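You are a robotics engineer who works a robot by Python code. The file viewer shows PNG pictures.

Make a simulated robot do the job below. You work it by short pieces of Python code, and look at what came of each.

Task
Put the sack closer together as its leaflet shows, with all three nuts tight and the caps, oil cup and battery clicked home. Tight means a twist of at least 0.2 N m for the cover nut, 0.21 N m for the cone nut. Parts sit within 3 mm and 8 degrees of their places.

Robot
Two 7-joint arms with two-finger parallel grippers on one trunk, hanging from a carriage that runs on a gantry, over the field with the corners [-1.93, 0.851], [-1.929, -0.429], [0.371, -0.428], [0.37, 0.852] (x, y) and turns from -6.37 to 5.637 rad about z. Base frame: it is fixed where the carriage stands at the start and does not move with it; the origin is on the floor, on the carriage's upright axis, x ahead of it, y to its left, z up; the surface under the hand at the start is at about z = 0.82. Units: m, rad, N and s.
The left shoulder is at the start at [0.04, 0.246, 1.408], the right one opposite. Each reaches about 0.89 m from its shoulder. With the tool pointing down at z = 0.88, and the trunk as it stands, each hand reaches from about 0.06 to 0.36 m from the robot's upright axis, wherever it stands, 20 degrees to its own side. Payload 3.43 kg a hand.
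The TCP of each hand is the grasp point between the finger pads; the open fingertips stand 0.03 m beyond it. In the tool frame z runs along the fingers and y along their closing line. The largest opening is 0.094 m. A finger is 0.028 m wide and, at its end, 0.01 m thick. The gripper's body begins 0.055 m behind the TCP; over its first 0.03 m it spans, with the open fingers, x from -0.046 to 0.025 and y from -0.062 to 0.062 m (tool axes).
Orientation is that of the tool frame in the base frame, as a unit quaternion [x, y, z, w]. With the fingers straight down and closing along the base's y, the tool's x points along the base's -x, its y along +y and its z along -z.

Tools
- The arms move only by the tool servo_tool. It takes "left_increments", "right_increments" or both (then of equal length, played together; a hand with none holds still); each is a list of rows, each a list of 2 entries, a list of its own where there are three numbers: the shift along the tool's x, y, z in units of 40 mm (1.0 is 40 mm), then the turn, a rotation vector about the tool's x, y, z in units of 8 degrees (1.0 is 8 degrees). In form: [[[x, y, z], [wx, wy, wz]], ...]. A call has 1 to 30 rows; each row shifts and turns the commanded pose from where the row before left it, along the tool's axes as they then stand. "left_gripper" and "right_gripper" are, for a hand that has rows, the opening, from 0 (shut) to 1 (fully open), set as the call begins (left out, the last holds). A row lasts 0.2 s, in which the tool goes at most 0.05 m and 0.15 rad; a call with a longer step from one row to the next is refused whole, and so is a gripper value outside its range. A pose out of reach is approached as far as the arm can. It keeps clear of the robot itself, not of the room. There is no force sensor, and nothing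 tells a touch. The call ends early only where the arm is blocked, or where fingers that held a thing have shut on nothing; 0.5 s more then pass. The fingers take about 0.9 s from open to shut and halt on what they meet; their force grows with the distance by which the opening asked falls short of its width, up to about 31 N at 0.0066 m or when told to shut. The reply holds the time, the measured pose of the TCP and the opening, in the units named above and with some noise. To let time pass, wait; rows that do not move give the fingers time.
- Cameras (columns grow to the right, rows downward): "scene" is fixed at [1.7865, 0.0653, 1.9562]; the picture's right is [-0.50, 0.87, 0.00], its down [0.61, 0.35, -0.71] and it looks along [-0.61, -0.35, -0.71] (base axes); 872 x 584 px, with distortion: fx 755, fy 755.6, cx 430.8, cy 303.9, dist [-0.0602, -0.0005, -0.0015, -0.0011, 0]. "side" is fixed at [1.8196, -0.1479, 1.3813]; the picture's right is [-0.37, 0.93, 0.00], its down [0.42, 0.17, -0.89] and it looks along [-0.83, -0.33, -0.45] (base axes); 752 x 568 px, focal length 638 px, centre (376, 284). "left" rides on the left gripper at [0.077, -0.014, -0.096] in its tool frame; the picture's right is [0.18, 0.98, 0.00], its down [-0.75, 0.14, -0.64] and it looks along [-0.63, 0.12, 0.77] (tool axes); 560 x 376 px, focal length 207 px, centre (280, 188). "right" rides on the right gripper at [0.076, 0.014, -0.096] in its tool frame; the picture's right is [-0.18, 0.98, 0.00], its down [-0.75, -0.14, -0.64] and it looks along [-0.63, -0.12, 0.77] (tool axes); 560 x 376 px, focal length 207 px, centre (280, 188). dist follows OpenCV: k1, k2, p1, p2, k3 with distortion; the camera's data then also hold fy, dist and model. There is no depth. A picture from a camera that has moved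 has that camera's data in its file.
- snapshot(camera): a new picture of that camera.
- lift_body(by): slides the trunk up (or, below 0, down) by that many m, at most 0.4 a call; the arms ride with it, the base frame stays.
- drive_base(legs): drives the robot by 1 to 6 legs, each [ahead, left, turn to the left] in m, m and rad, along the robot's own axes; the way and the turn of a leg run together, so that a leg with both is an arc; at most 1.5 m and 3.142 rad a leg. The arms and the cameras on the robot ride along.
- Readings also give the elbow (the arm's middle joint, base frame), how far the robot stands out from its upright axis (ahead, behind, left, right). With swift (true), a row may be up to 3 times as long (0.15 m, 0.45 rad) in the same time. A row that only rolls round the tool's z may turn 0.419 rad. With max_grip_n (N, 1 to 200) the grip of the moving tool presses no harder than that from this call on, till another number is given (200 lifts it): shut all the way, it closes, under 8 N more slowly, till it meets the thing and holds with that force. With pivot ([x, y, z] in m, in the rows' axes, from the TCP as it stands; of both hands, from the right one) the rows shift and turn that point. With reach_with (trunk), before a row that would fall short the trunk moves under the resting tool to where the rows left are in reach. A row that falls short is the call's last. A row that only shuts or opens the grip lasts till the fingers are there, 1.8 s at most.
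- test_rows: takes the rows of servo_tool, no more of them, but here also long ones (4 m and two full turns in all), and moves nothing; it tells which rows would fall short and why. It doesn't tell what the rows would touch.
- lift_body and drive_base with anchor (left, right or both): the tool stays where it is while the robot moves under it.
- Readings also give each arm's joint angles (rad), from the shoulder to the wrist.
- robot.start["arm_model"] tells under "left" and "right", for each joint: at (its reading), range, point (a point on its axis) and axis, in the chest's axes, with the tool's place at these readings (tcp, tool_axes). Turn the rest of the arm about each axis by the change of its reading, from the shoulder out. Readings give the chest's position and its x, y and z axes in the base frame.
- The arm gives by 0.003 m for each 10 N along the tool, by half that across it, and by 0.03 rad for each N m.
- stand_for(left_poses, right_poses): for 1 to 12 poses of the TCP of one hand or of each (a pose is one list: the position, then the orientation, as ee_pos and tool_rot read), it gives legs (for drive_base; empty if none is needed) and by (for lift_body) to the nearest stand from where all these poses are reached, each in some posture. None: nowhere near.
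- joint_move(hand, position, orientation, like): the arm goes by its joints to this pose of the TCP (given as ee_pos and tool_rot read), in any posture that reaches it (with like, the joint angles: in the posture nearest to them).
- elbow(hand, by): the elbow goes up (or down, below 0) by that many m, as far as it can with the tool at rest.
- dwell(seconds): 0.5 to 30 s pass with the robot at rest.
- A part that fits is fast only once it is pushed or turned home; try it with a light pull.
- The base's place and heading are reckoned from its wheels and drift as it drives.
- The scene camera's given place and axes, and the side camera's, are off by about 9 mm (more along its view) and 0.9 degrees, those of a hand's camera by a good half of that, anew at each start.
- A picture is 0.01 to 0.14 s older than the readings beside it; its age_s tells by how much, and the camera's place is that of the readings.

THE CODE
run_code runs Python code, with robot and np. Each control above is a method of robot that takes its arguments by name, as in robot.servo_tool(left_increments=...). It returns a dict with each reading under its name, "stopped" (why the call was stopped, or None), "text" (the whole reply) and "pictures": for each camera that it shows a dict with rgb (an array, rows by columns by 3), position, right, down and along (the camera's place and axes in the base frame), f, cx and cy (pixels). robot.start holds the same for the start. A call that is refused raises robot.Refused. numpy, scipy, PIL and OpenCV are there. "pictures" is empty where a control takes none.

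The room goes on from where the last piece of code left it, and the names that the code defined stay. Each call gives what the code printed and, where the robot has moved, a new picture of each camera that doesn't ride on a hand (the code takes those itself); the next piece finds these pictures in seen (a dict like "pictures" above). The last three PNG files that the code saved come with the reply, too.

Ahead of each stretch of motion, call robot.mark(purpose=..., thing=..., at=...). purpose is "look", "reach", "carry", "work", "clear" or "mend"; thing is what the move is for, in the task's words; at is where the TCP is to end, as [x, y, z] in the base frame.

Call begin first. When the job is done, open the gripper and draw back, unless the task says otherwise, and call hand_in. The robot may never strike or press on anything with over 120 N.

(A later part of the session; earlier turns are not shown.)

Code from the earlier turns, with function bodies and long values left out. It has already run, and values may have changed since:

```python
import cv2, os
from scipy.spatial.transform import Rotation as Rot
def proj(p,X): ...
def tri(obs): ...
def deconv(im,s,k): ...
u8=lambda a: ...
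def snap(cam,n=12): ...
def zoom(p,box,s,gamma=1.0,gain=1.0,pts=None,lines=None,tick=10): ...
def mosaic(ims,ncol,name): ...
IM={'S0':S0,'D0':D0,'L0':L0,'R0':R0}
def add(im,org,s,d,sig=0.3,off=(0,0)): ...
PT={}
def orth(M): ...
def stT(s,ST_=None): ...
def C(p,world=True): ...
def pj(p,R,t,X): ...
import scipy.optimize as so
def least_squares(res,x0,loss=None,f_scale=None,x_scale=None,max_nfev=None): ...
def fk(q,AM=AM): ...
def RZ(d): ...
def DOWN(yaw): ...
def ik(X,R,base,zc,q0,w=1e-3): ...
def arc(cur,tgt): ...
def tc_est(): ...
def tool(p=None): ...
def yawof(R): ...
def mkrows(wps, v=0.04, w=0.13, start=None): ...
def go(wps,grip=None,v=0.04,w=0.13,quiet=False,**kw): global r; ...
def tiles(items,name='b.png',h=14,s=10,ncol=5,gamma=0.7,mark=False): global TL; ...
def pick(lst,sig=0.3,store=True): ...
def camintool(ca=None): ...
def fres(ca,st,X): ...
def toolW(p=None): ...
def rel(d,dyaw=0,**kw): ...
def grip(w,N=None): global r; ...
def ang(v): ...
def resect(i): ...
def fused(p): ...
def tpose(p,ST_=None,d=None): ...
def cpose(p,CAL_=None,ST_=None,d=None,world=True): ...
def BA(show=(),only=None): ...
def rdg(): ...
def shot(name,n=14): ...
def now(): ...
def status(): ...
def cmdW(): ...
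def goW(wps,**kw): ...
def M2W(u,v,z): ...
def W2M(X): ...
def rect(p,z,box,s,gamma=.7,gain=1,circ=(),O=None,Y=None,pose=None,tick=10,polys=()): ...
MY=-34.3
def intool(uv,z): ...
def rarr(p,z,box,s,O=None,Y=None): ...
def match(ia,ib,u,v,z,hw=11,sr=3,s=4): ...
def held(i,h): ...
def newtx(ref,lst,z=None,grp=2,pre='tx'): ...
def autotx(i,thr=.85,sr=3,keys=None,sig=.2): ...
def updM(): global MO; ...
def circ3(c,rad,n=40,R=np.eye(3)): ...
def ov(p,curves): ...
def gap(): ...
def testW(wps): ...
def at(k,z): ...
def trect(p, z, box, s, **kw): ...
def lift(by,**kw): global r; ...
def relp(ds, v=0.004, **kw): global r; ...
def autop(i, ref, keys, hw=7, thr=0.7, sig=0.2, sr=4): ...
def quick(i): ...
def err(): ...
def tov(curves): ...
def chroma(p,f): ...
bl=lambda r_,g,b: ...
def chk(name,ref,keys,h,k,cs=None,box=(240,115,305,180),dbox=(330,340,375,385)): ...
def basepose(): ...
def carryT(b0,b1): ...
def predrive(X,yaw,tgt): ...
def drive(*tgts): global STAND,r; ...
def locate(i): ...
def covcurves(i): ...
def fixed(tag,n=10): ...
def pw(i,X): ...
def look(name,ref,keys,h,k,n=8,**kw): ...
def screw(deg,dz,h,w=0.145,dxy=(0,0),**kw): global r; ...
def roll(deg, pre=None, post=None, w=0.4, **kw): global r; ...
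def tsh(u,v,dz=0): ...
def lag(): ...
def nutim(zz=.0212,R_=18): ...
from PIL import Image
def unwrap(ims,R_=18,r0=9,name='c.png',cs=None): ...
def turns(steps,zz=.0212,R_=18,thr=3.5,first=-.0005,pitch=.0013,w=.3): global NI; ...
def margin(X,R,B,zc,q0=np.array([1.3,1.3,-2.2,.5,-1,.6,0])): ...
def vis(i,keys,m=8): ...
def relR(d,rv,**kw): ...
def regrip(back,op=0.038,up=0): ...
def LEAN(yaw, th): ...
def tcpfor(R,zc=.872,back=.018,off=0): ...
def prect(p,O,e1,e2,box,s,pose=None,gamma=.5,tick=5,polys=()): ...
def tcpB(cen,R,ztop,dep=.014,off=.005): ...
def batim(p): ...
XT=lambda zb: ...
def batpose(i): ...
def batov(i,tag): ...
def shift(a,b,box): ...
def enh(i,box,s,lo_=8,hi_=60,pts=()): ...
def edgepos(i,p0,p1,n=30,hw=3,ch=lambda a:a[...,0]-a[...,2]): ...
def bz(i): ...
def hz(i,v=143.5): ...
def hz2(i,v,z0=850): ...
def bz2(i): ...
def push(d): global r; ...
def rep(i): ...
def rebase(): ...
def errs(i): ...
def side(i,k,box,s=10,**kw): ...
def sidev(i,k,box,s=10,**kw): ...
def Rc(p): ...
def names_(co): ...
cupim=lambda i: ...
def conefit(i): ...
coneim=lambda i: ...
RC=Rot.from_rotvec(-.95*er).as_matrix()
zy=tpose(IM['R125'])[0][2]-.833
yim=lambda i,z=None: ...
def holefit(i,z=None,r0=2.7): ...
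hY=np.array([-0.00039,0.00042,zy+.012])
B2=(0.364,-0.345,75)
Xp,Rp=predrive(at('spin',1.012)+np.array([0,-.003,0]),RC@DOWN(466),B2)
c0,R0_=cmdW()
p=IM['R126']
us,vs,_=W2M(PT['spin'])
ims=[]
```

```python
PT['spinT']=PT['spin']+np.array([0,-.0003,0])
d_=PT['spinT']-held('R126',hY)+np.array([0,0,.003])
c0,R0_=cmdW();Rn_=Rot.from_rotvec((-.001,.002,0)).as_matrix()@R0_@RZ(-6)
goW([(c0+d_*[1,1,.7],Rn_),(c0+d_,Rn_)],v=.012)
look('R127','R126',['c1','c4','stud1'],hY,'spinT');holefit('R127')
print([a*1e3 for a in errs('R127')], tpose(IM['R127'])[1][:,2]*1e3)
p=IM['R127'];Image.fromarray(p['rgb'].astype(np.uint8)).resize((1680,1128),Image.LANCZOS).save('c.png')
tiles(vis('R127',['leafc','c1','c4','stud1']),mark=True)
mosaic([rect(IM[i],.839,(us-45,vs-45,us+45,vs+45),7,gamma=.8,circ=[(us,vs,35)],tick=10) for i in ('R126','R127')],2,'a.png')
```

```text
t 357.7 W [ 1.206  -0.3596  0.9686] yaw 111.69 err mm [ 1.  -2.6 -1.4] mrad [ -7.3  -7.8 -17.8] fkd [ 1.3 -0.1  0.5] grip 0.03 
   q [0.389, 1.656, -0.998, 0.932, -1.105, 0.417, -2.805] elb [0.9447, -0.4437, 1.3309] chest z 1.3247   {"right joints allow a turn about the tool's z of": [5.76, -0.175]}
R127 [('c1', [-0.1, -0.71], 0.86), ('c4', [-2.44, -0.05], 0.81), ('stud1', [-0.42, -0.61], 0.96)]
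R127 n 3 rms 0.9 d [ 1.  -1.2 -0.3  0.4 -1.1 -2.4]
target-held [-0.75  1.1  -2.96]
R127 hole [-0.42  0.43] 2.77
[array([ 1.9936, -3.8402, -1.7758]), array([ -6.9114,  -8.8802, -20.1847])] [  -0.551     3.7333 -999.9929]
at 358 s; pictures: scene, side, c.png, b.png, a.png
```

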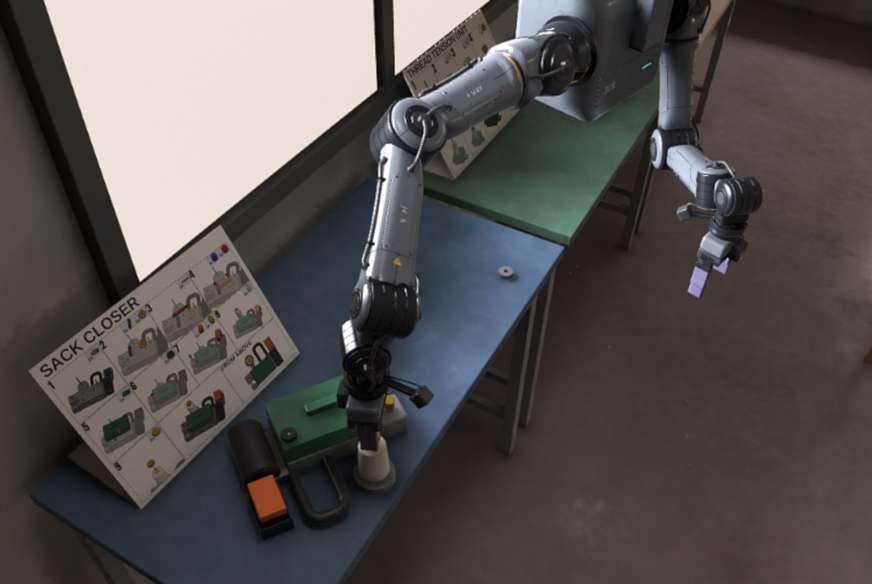

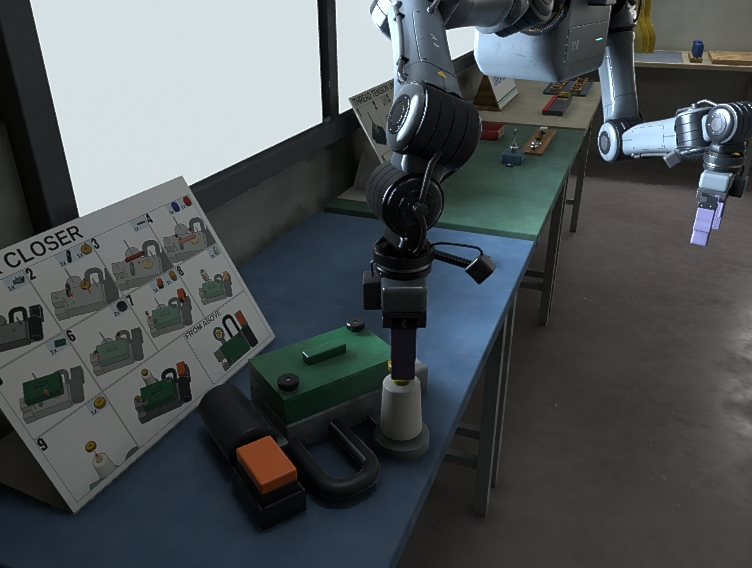

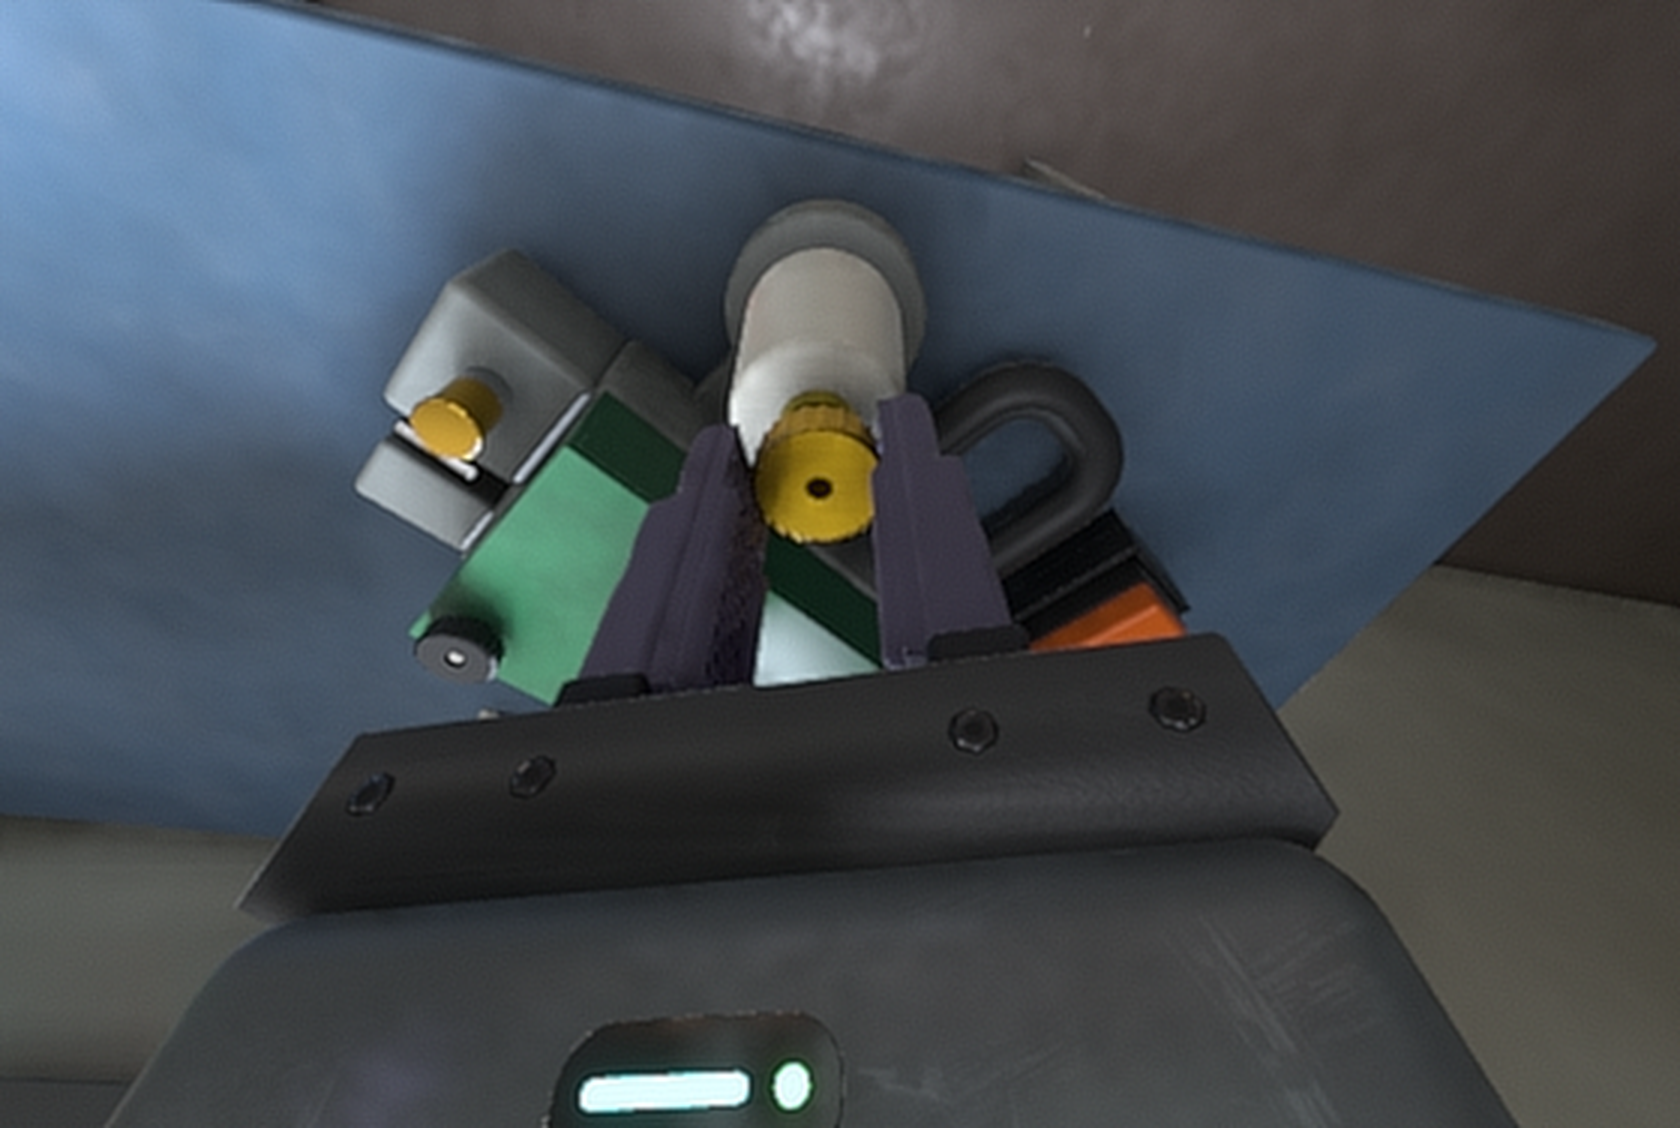

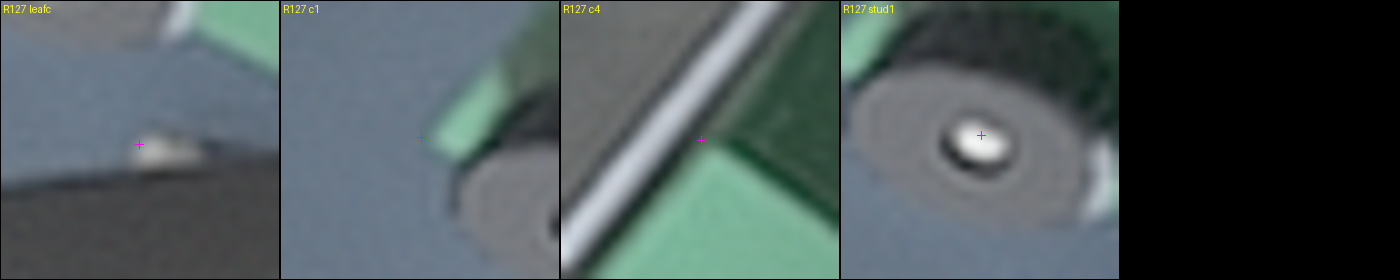

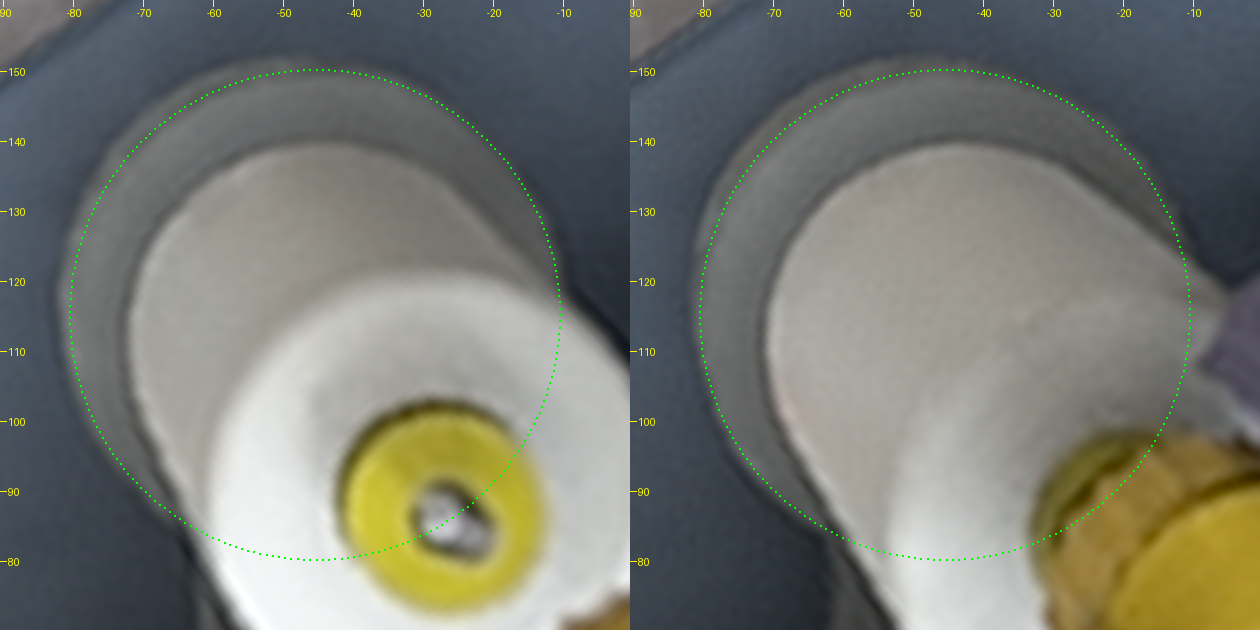

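```python
pick([(423,143,.5),(708,138,.3),(981,143,.3)]);quick('R127')
print('target-held',((PT['spinT']-held('R127',hY))*1e3).round(2))
ims=[rect(IM[i],.918,(us-28,vs-28,us+28,vs+28),11,gamma=1,circ=[(us,vs,22),(us,vs,9.6)],tick=5) for i in ('R126','R127')]
ims+=[rect(IM[i],.845,(us-38.5,vs-38.5,us+38.5,vs+38.5),8,gamma=.8,circ=[(us,vs,26.3)],tick=10) for i in ('R126','R127')]
mosaic(ims,2,'a.png')
def circfit(i,z,r0,angs,sign,hw=2.,ch=2):
    R_=r0+6;a=np.array(rect(IM[i],z,(us-R_,vs-R_,us+R_,vs+R_),10,tick=1000,gamma=1)).astype('f4')[...,ch];c=np.zeros(2)
    for it in range(4):
        s_=np.linspace(-hw,hw,61);n_=np.c_[np.cos(np.radians(angs)),np.sin(np.radians(angs))];P_=c+n_[:,None]*(r0+s_)[None,:,None]
        v=cv2.remap(a,((P_[...,0]+R_)*10-.5).astype('f4'),((R_-P_[...,1])*10-.5).astype('f4'),cv2.INTER_LINEAR);g=np.clip(sign*np.gradient(v,axis=1),0,None)**3;dr=(g*s_).sum(1)/g.sum(1)
        c=c+np.linalg.lstsq(n_,dr,rcond=None)[0]
    return (RZ(MY)[:2,:2]@c).round(2),dr.std().round(2)
for i in ('R126','R127'): print(i,circfit(i,.845,26.3,np.linspace(75,205,27),-1),circfit(i,.918,9.6,np.linspace(105,180,16),1))
```

```text
R127 n 3 rms 0.4 d [ 0.4 -0.8 -0.5  0.7 -0.8  0.7]
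target-held [-0.2   0.67 -2.83]
R126 (array([-1.17, -0.89]), np.float64(0.23)) (array([-1.2 , -0.56]), np.float64(0.05))
R127 (array([-1.09, -0.96]), np.float64(0.26)) (array([-0.89, -0.43]), np.float64(0.1))
at 358 s; pictures: a.png
```

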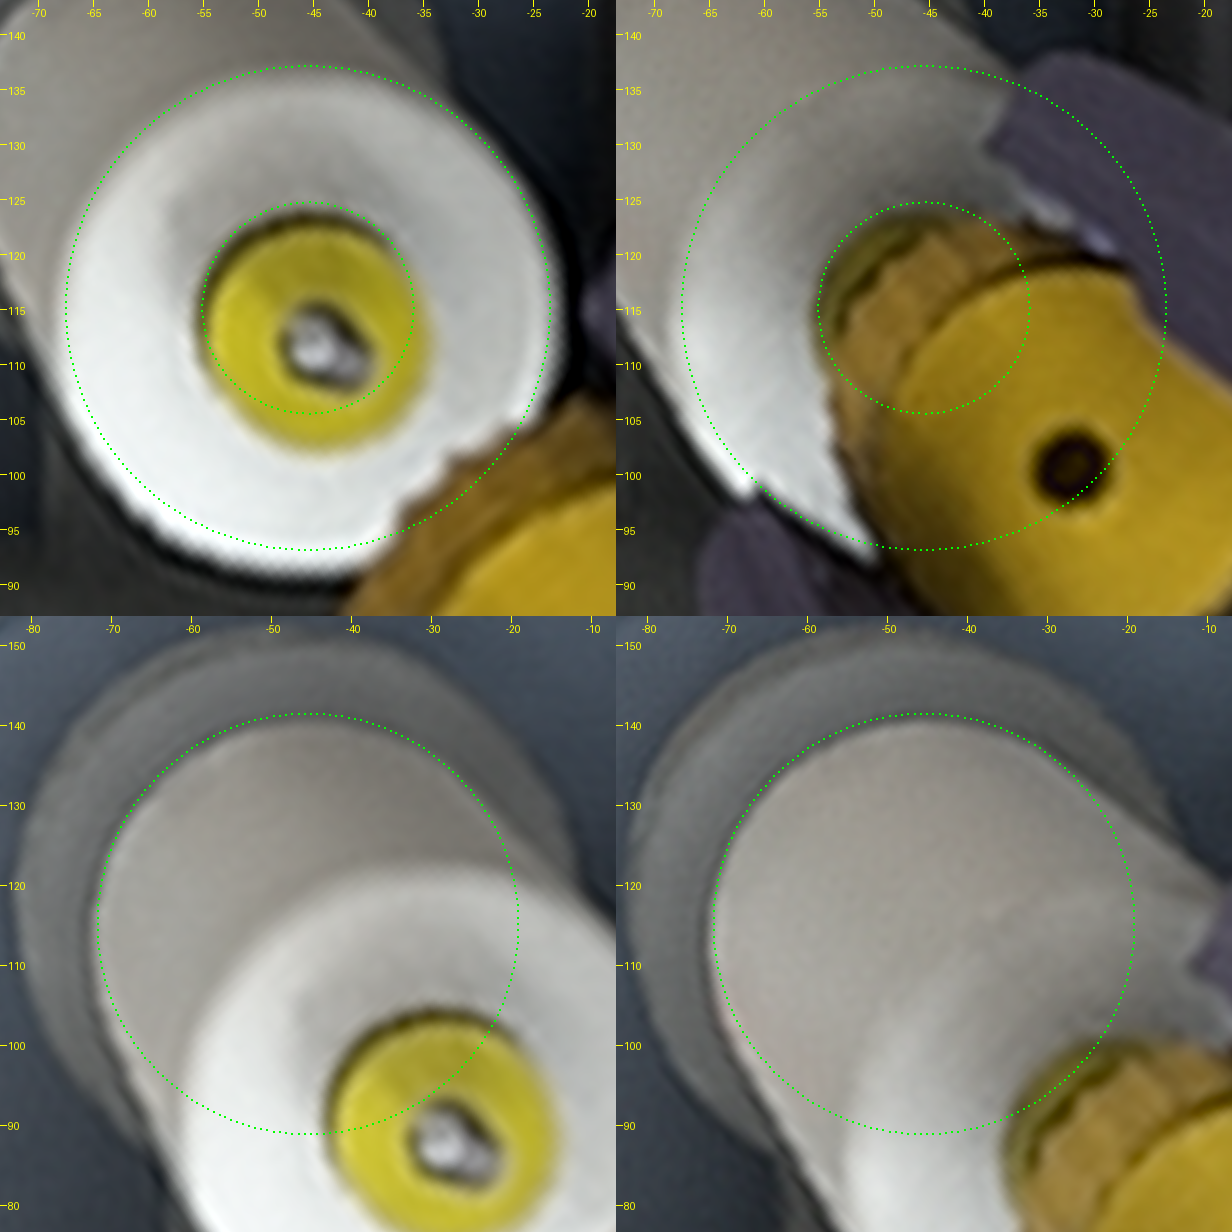

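```python
def ylook(name,ref='R127'):
    look(name,ref,['c1','c4','stud1'],hY,'spinT');holefit(name)
    print([(a*1e3).round(1) for a in errs(name)], (tpose(IM[name])[1][:,2]*1e3).round(1))
relp([(-.00015,.0005,-.0015),(0,0,-.005)],v=.003)
ylook('R128');print(circfit('R128',.845,26.3,np.linspace(75,205,27),-1));lag()
mosaic([yim('R127'),yim('R128')],2,'b.png')
```

```text
t 358.9 W [ 1.2089 -0.3601  0.9662] yaw 111.55 err mm [ 4.  -3.7  2.7] mrad [ -6.7 -10.7 -20.2] fkd [-0.2 -0.4 -0.3] grip 0.0292 
   q [0.386, 1.646, -0.991, 0.918, -1.108, 0.414, -2.812] elb [0.9468, -0.4435, 1.3319] chest z 1.3237   {"right joints allow a turn about the tool's z of": [5.76, -0.175]}
R128 [('c1', [-0.35, 0.96], 0.99), ('c4', [0.22, 0.66], 0.99), ('stud1', [-0.18, 0.74], 1.0)]
R128 n 3 rms 0.32 d [-0.4 -0.6 -0.1  0.4 -0.2  0.8]
target-held [-2.3   1.03 -0.89]
R128 hole [-0.39  2.03] 2.6
[array([ 3.6, -4.3,  2.7]), array([ -6.3, -10.9, -19.4])] [    1.5     4.4 -1000. ]
(array([-1.26, -1.01]), np.float64(0.25))
   lag cam/ee/fk [-20.5 -20.2 -20. ]
at 359 s; pictures: scene, side, b.png
```

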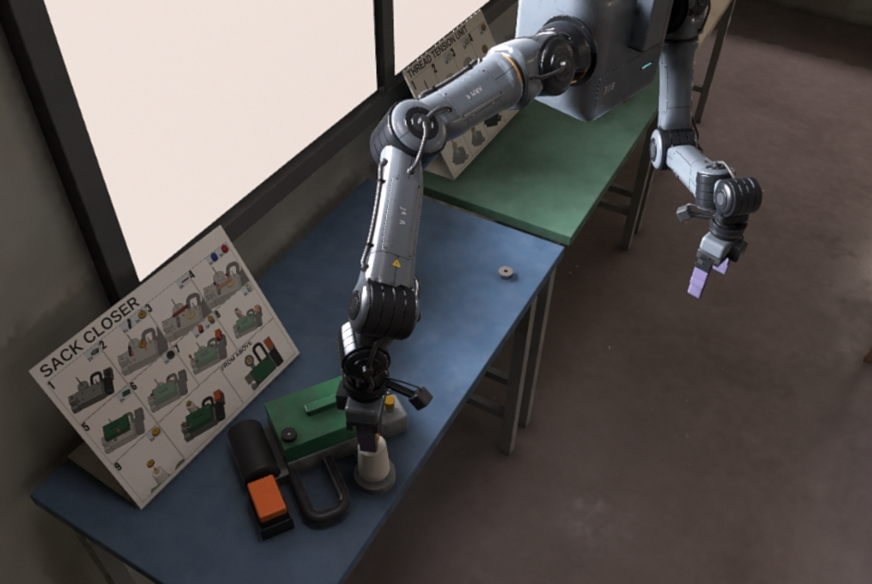

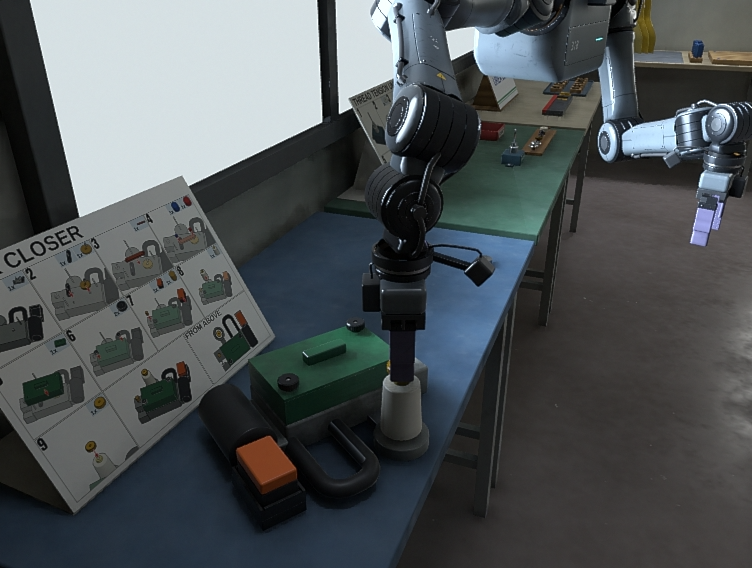

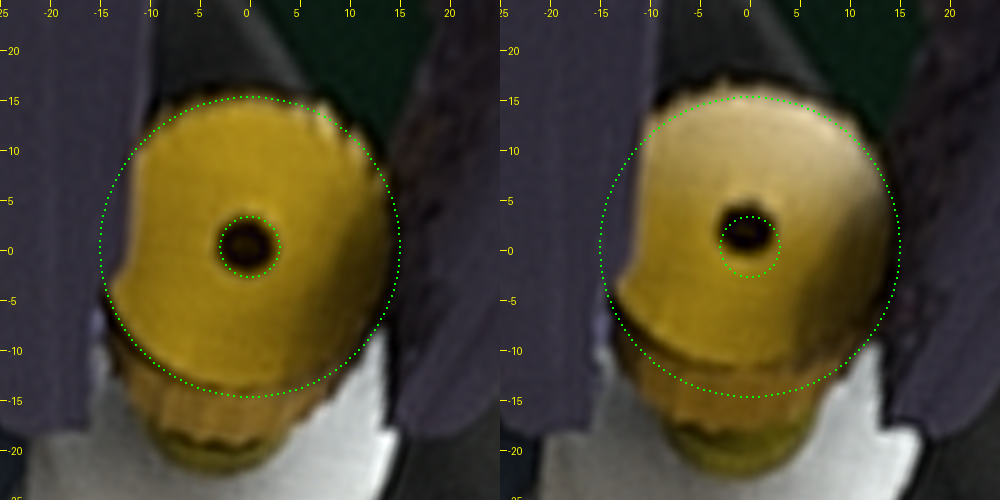

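```python
fixed('y1')
mosaic([zoom(IM['R127'],(240,125,305,190),11,0.7),zoom(IM['R128'],(240,125,305,190),11,0.7),zoom(IM['Dy1'],(370,345,435,410),11,0.6),zoom(IM['Sy1'],(340,415,405,480),11,0.6)],2,'b.png')
for bx in [(250,340,340,425),(230,430,310,520),(372,440,432,462),(380,412,424,442)]: print(shift('Dk5','Dy1',bx))
print(IM['R127']['rd']['right_joint angles'],IM['R128']['rd']['right_joint angles'],IM['R127']['rd']['chest position'],IM['R128']['rd']['chest position'])
```

```text
(array([0.  , 0.01], dtype=float32), 1.0)
(array([ 0., -0.], dtype=float32), 1.0)
(array([0.24, 0.29], dtype=float32), 0.969)
(array([-0.04,  0.21], dtype=float32), 0.996)
[0.389, 1.656, -0.998, 0.932, -1.105, 0.417, -2.805] [0.386, 1.646, -0.991, 0.918, -1.108, 0.414, -2.812] [0.3647, -0.3443, 1.3247] [0.3655, -0.3453, 1.3237]
at 359 s; pictures: b.png
```

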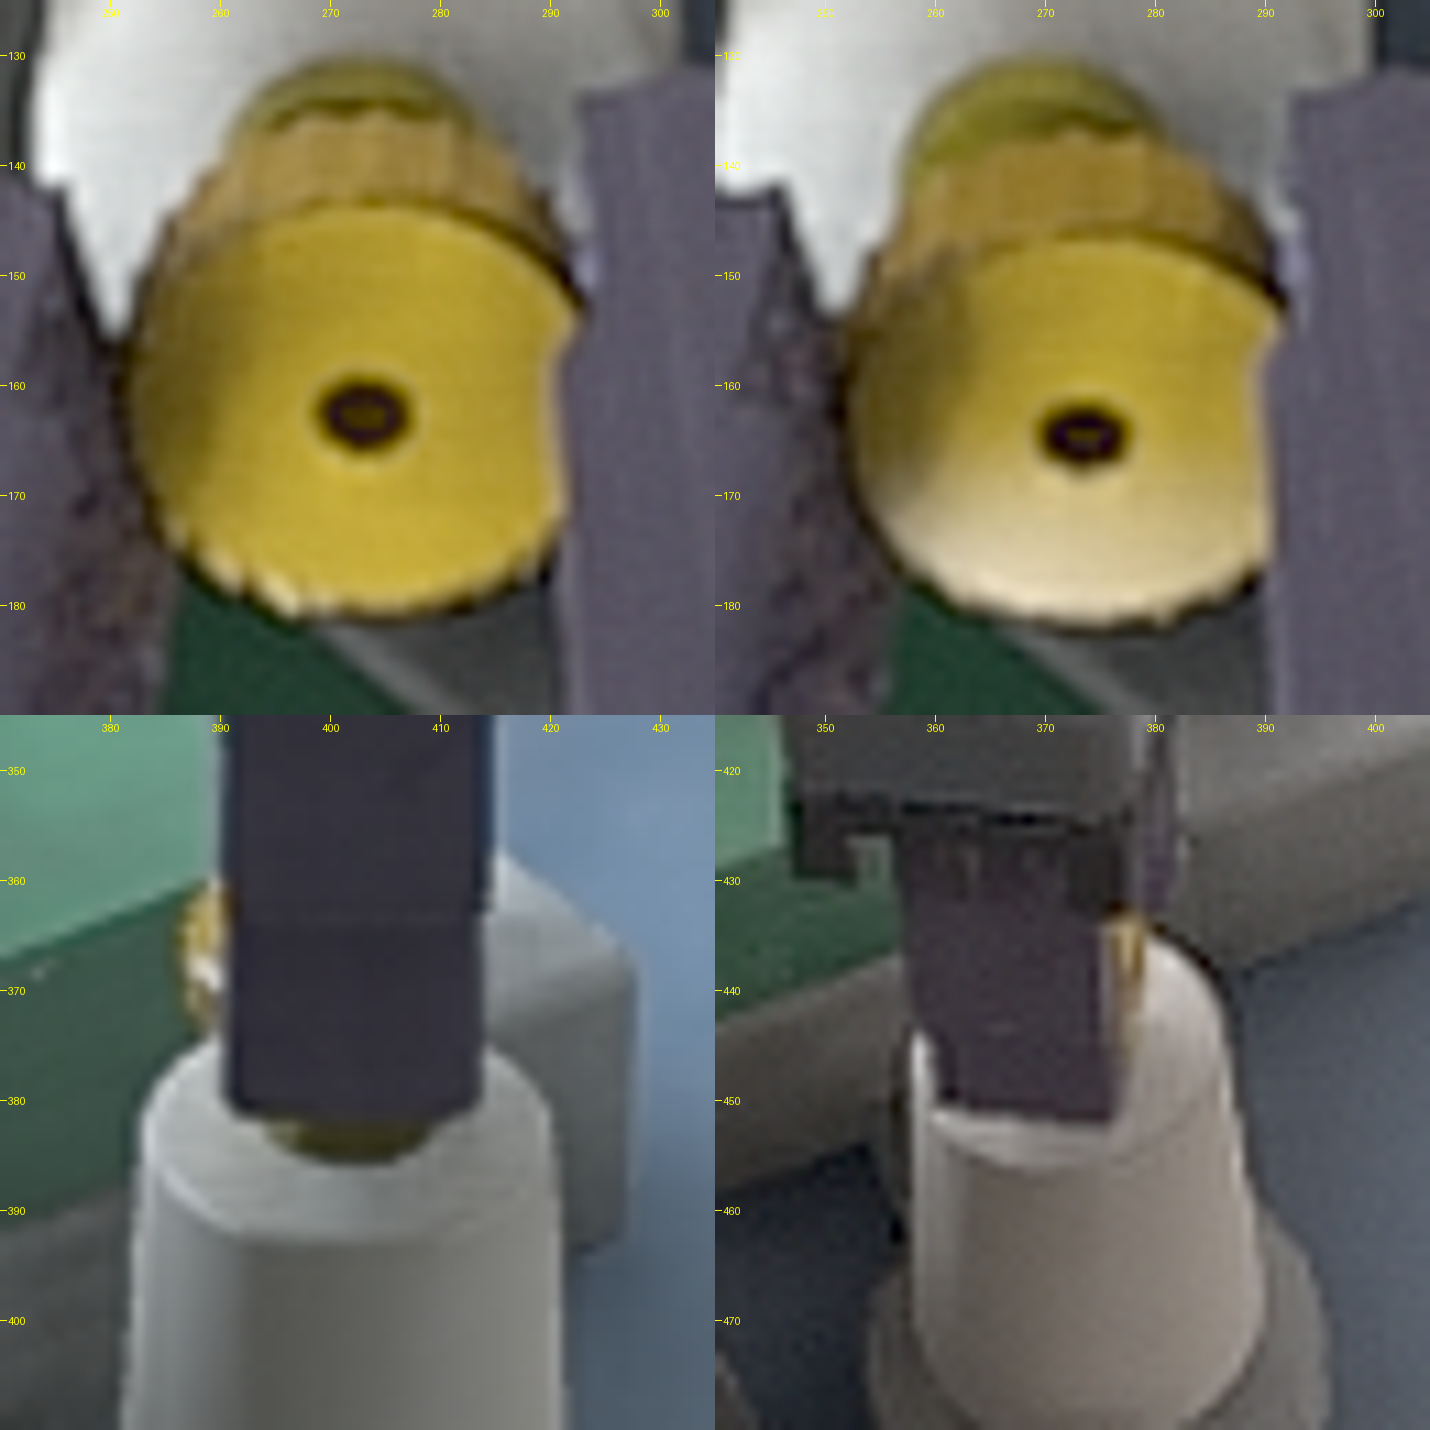

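```python
robot.mark(purpose='mend',thing='cone nut',at=[1.207,-0.359,0.970])
relp([(0,0,.008)],v=.004)
ylook('R129')
fixed('y2')
mosaic([zoom(IM['R127'],(240,125,305,190),11,0.7),zoom(IM['R129'],(240,125,305,190),11,0.7),zoom(IM['Dy2'],(370,345,435,410),11,0.6),zoom(IM['Sy2'],(340,415,405,480),11,0.6)],2,'b.png')
```

```text
t 360.1 W [ 1.2066 -0.36    0.9703] yaw 111.63 err mm [ 1.7 -3.5 -1.2] mrad [ -8.8  -6.8 -18.8] fkd [ 1.7 -0.4  0.3] grip 0.0292 
   q [0.387, 1.658, -0.99, 0.934, -1.11, 0.415, -2.805] elb [0.9459, -0.4448, 1.335] chest z 1.3245   {"right joints allow a turn about the tool's z of": [5.76, -0.175]}
R129 [('c1', [0.16, -2.34], 0.99), ('c4', [0.16, -1.16], 0.97), ('stud1', [0.45, -2.19], 0.99)]
R129 n 3 rms 0.41 d [ 0.1  0.1 -1.   1.2 -1.1 -0.8]
target-held [-0.34  0.26 -4.03]
R129 hole [-0.35  2.04] 2.63
[array([ 1.8, -3.5, -2.2]), array([ -7.6,  -7.9, -19.6])] [   -1.6     3.1 -1000. ]
at 360 s; pictures: scene, side, b.png
```

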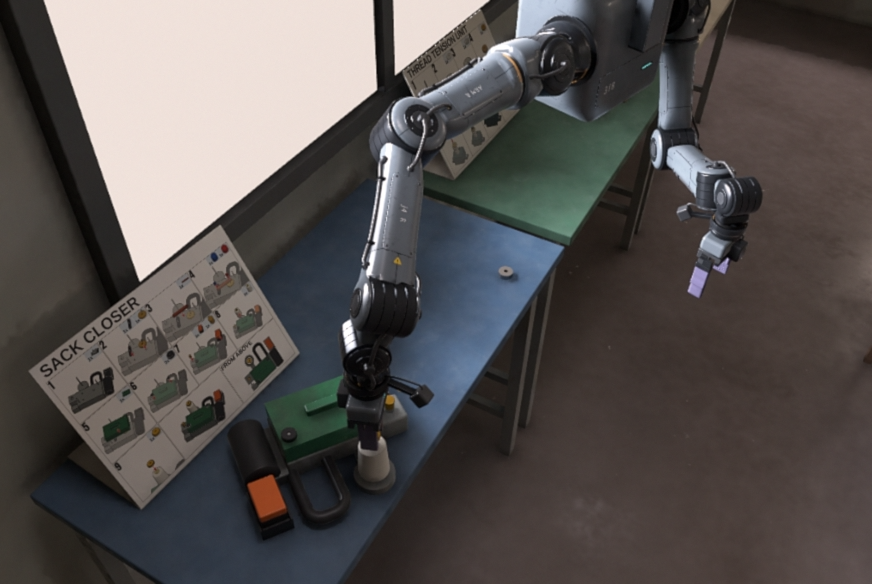

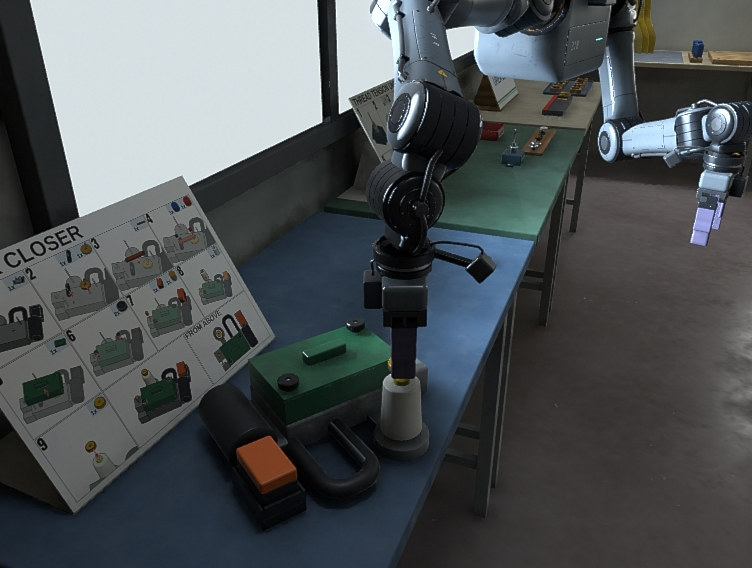

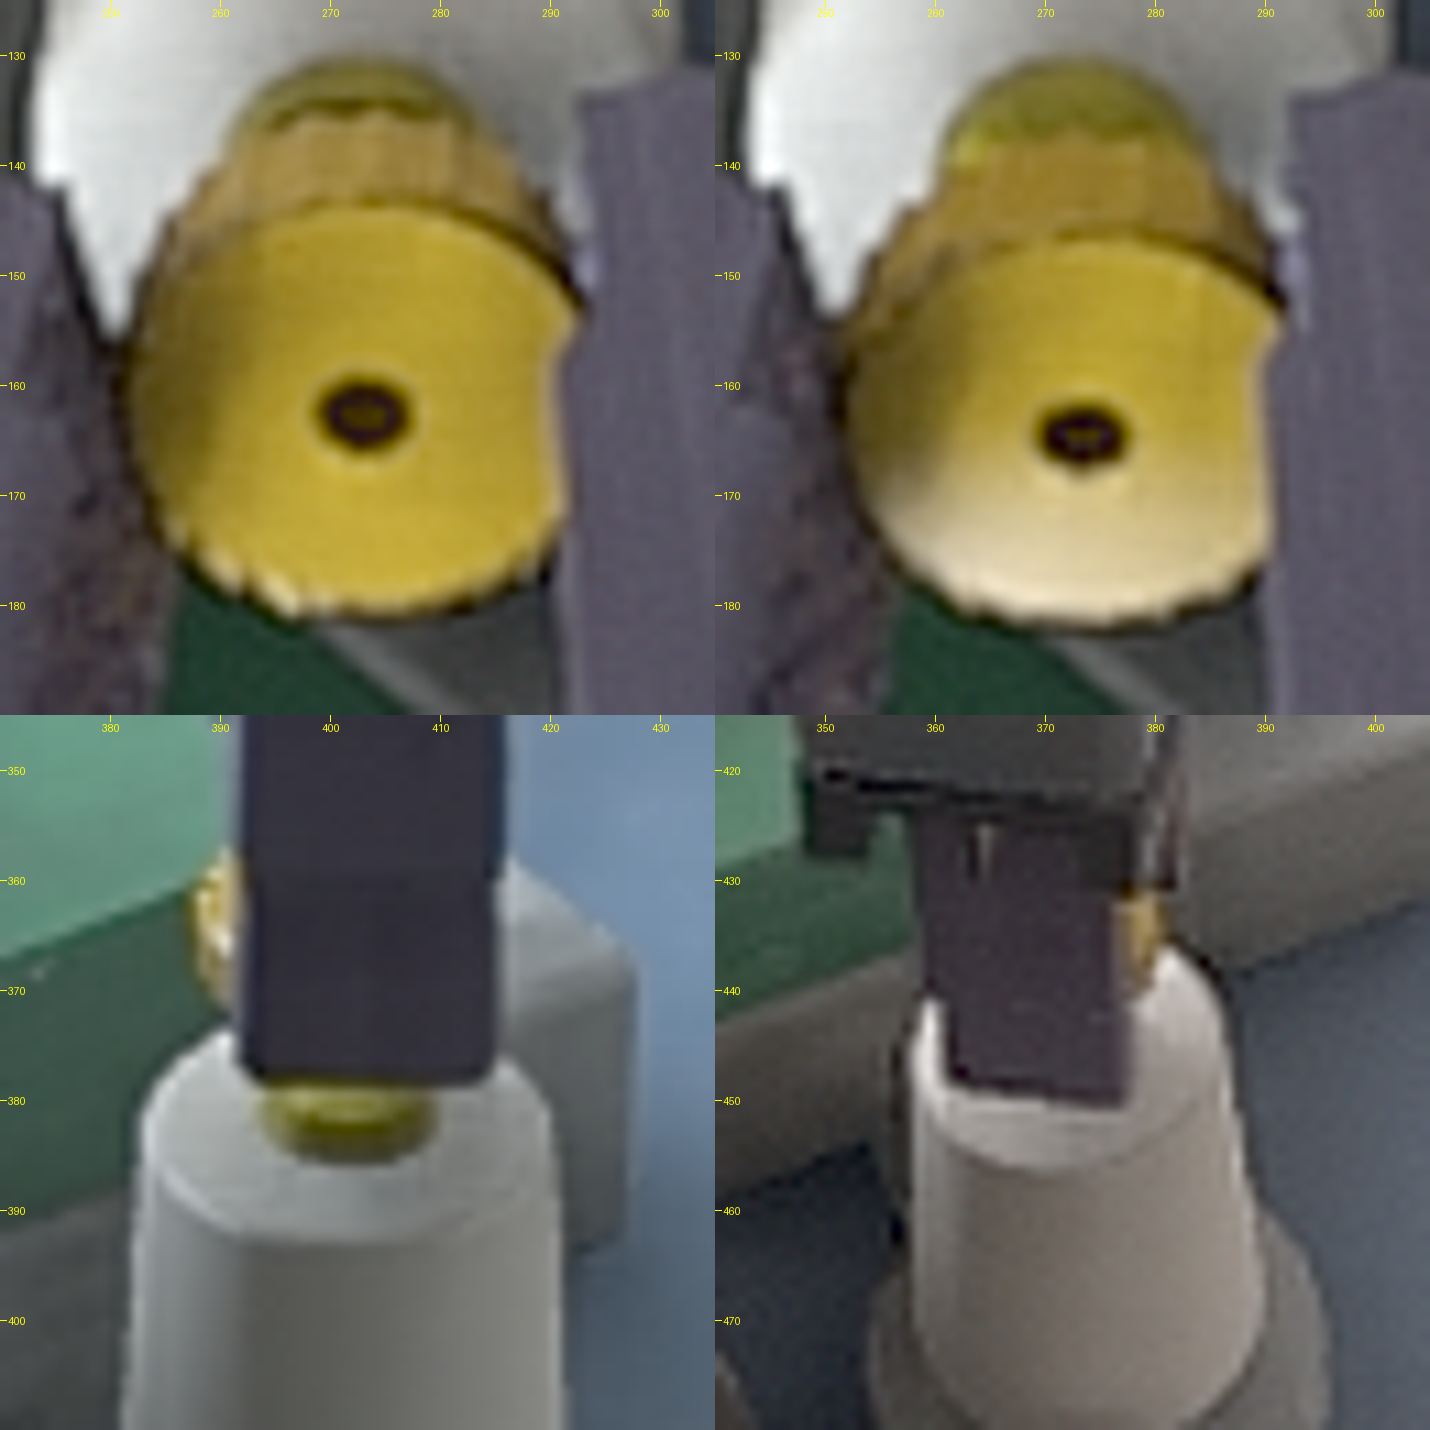

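```python
Rct,tct=camintool()
def ptool(i,X): return pj(IM[i],Rct,tct,np.atleast_2d(X))
def nutpts(q,rad,z,angs):
    # q: x,y,z of top centre (m), tilt about y, tilt about x
    Rq=Rot.from_rotvec((q[4],q[3],0)).as_matrix();a=np.radians(angs)
    return np.array(q[:3])+(np.c_[rad*np.cos(a),rad*np.sin(a),np.full(len(a),z)])@Rq.T
def edges(i,q,rad,z,angs,mode,hw=1.6e-3):
    f=IM[i]['f32'].astype('f4');ch=f[...,0] if mode!='b' else f[...,0]-f[...,1]
    s_=np.linspace(-hw,hw,41);uv=np.stack([ptool(i,nutpts(q,rad+s,z,angs)) for s in s_],1).astype('f4')
    v=cv2.remap(ch,uv[...,0]-.5,uv[...,1]-.5,cv2.INTER_CUBIC);g=np.gradient(v,axis=1)*(1 if mode=='h' else -1);g=np.clip(g,0,None)**3
    w=g/g.sum(1,keepdims=True);return (uv*w[...,None]).sum(1),(w*s_).sum(1)
q0=np.array([-.00042,.00042,zy,0,0])
SETS=[(.00275,0,np.arange(0,360,20.),'h'),(.0142,0,np.arange(-45,46,5.),'e'),(.0151,0.0005,np.arange(130,236,3.),'e'),(.0153,.0115,np.arange(-35,36,3.),'b')]
for i in ('R125','R126','R127'): print(i,[((a[0]+edges(i,q0,*a)[1].mean())*1e3).round(2) for a in SETS])
RAD=[a[0]+edges('R127',q0,*a)[1].mean() for a in SETS]
def nutfit(i,q):
    q=np.array(q,float)
    for it in range(4):
        E=[edges(i,q,rr,*a[1:])[0] for rr,a in zip(RAD,SETS)]
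        def f(x_):
            o=[]
            for rr,a,uv in zip(RAD,SETS,E):
                P_=ptool(i,nutpts(x_,rr,a[1],a[2]));T_=ptool(i,nutpts(x_,rr,a[1],a[2]+1))-P_;T_/=np.linalg.norm(T_,axis=1)[:,None]
                o.append(((uv-P_)*np.c_[-T_[:,1],T_[:,0]]).sum(1)/.3)
            return np.r_[np.concatenate(o),x_[4]/.01,(x_[1]-.00042)/.0002]
        s=so.least_squares(f,q,x_scale=[1e-3]*3+[.05]*2);q=s.x
    print(i,(q[:3]*1e3).round(2),np.degrees(q[3:]).round(1),'rms',(s.fun.std()*.3).round(2),'sd',(np.sqrt(np.diag(np.linalg.inv(s.jac.T@s.jac)))*1e3).round(1));return q
for i in ('R125','R126','R127'): nutfit(i,q0)
for i in ('R128','R129'): q1=nutfit(i,[-.002,.0004,zy,.08,0])
print(nutpts(q1,0,.012,[0])*1e3)
```

```text
R125 [np.float64(2.75), np.float64(14.32), np.float64(15.2), np.float64(14.77)]
R126 [np.float64(2.76), np.float64(14.25), np.float64(15.45), np.float64(14.3)]
R127 [np.float64(2.77), np.float64(14.19), np.float64(15.37), np.float64(14.63)]
R125 [-0.31  0.38 20.71] [0.3 0.3] rms 0.36 sd [0.1 0.1 0.2 4.9 6.2]
R126 [-1.71 -0.02 22.73] [-2.5  0.8] rms 0.49 sd [0.1 0.1 0.2 5.1 6.5]
R127 [-0.75  0.18 21.17] [-0.2  1.8] rms 0.43 sd [0.1 0.1 0.2 4.9 6.3]
R128 [-2.57  0.38 21.42] [4.7 2.6] rms 0.38 sd [0.2 0.1 0.3 4.8 5.9]
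R129 [-3.23  0.13 22.54] [3.6 2.1] rms 0.36 sd [0.1 0.1 0.3 4.9 6. ]
[[-2.4862 -0.3077 34.5044]]
at 360 s; pictures: none, as the robot has not moved
```

```python
print(PT['stud1'],PT['stud2'])
for k_,p_ in IM.items():
    if not k_.startswith('R'): continue
    try: t_,R_=tpose(p_)
    except Exception as e_: continue
    for s_ in ('stud1','stud2'):
        d_=t_+R_@np.array([-.0003,.0004,.032])-PT[s_]
        if np.linalg.norm(d_[:2])<.006: print(k_,s_,(d_*1e3).round(2),round(t_[2],4),p_['rd'].get('right_gripper_opening',[v for k,v in p_['rd'].items() if 'right' in k and ('grip' in k or 'open' in k)]),round(np.degrees(np.arctan2(R_[1,0],R_[0,0])),1))
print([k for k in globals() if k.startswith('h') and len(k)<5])
```

```text
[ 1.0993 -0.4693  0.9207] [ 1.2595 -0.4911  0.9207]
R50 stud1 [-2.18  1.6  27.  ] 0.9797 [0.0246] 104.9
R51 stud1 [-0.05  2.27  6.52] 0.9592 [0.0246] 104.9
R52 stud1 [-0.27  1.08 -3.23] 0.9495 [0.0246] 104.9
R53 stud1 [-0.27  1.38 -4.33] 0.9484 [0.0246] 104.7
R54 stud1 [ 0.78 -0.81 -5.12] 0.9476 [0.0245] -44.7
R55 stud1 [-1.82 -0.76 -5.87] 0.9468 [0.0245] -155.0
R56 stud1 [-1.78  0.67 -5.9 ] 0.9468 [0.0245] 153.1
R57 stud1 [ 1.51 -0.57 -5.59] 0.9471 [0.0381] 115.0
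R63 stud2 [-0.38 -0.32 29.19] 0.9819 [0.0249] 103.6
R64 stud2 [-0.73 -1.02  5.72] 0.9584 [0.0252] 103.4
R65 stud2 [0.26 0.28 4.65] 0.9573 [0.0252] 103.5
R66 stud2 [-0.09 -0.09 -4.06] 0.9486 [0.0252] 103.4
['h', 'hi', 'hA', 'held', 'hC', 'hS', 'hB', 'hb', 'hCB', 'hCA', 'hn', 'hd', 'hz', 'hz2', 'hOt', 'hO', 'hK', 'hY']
at 360 s; pictures: none, as the robot has not moved
```

```python
thY=np.radians(4.5)
hY=np.array([-.0022+.012*np.sin(thY),.00038,zy+.0122])
t_,R_=tpose(IM['R129']);c0,R0_=cmdW()
Rw=DOWN(471.6)@Rot.from_rotvec((0,-thY,0)).as_matrix()
tw=PT['spinT']+np.array([0,0,.0026])-Rw@hY
goW([(c0+tw-t_,Rw@R_.T@R0_)],v=.003,w=.03)
ylook('R130','R129');print(circfit('R130',.845,26.3,np.linspace(75,205,27),-1),circfit('R130',.918,9.6,np.linspace(105,180,16),1))
fixed('y3')
mosaic([zoom(IM['R130'],(240,125,305,190),11,0.7),zoom(IM['Dy3'],(370,345,435,410),11,0.6)],2,'b.png')
```

```text
t 361.4 W [ 1.2055 -0.356   0.9684] yaw 111.89 err mm [ 2.2 -3.1 -1.7] mrad [-12.6  -9.1 -14.2] fkd [ 1.5 -1.   0. ] grip 0.0292 
   q [0.387, 1.627, -0.916, 0.937, -1.192, 0.269, -2.819] elb [0.9469, -0.4394, 1.3255] chest z 1.3245   {"right joints allow a turn about the tool's z of": [5.76, -0.175]}
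R130 [('c1', [1.01, -1.36], 0.97), ('c4', [-2.01, -0.27], 0.83), ('stud1', [0.33, -0.89], 0.97)]
R130 n 3 rms 1.03 d [ 0.9 -1.  -0.4  0.6 -1.2 -5. ]
target-held [-1.39  0.84 -2.72]
R130 hole [-0.33  2.03] 2.64
[array([ 3.1, -4.2, -2.1]), array([-12. , -10.3, -19.2])] [  29.7  -78.  -996.5]
(array([ 0.08, -2.25]), np.float64(0.24)) (array([ 0.06, -1.52]), np.float64(0.11))
at 361 s; pictures: scene, side, b.png
```

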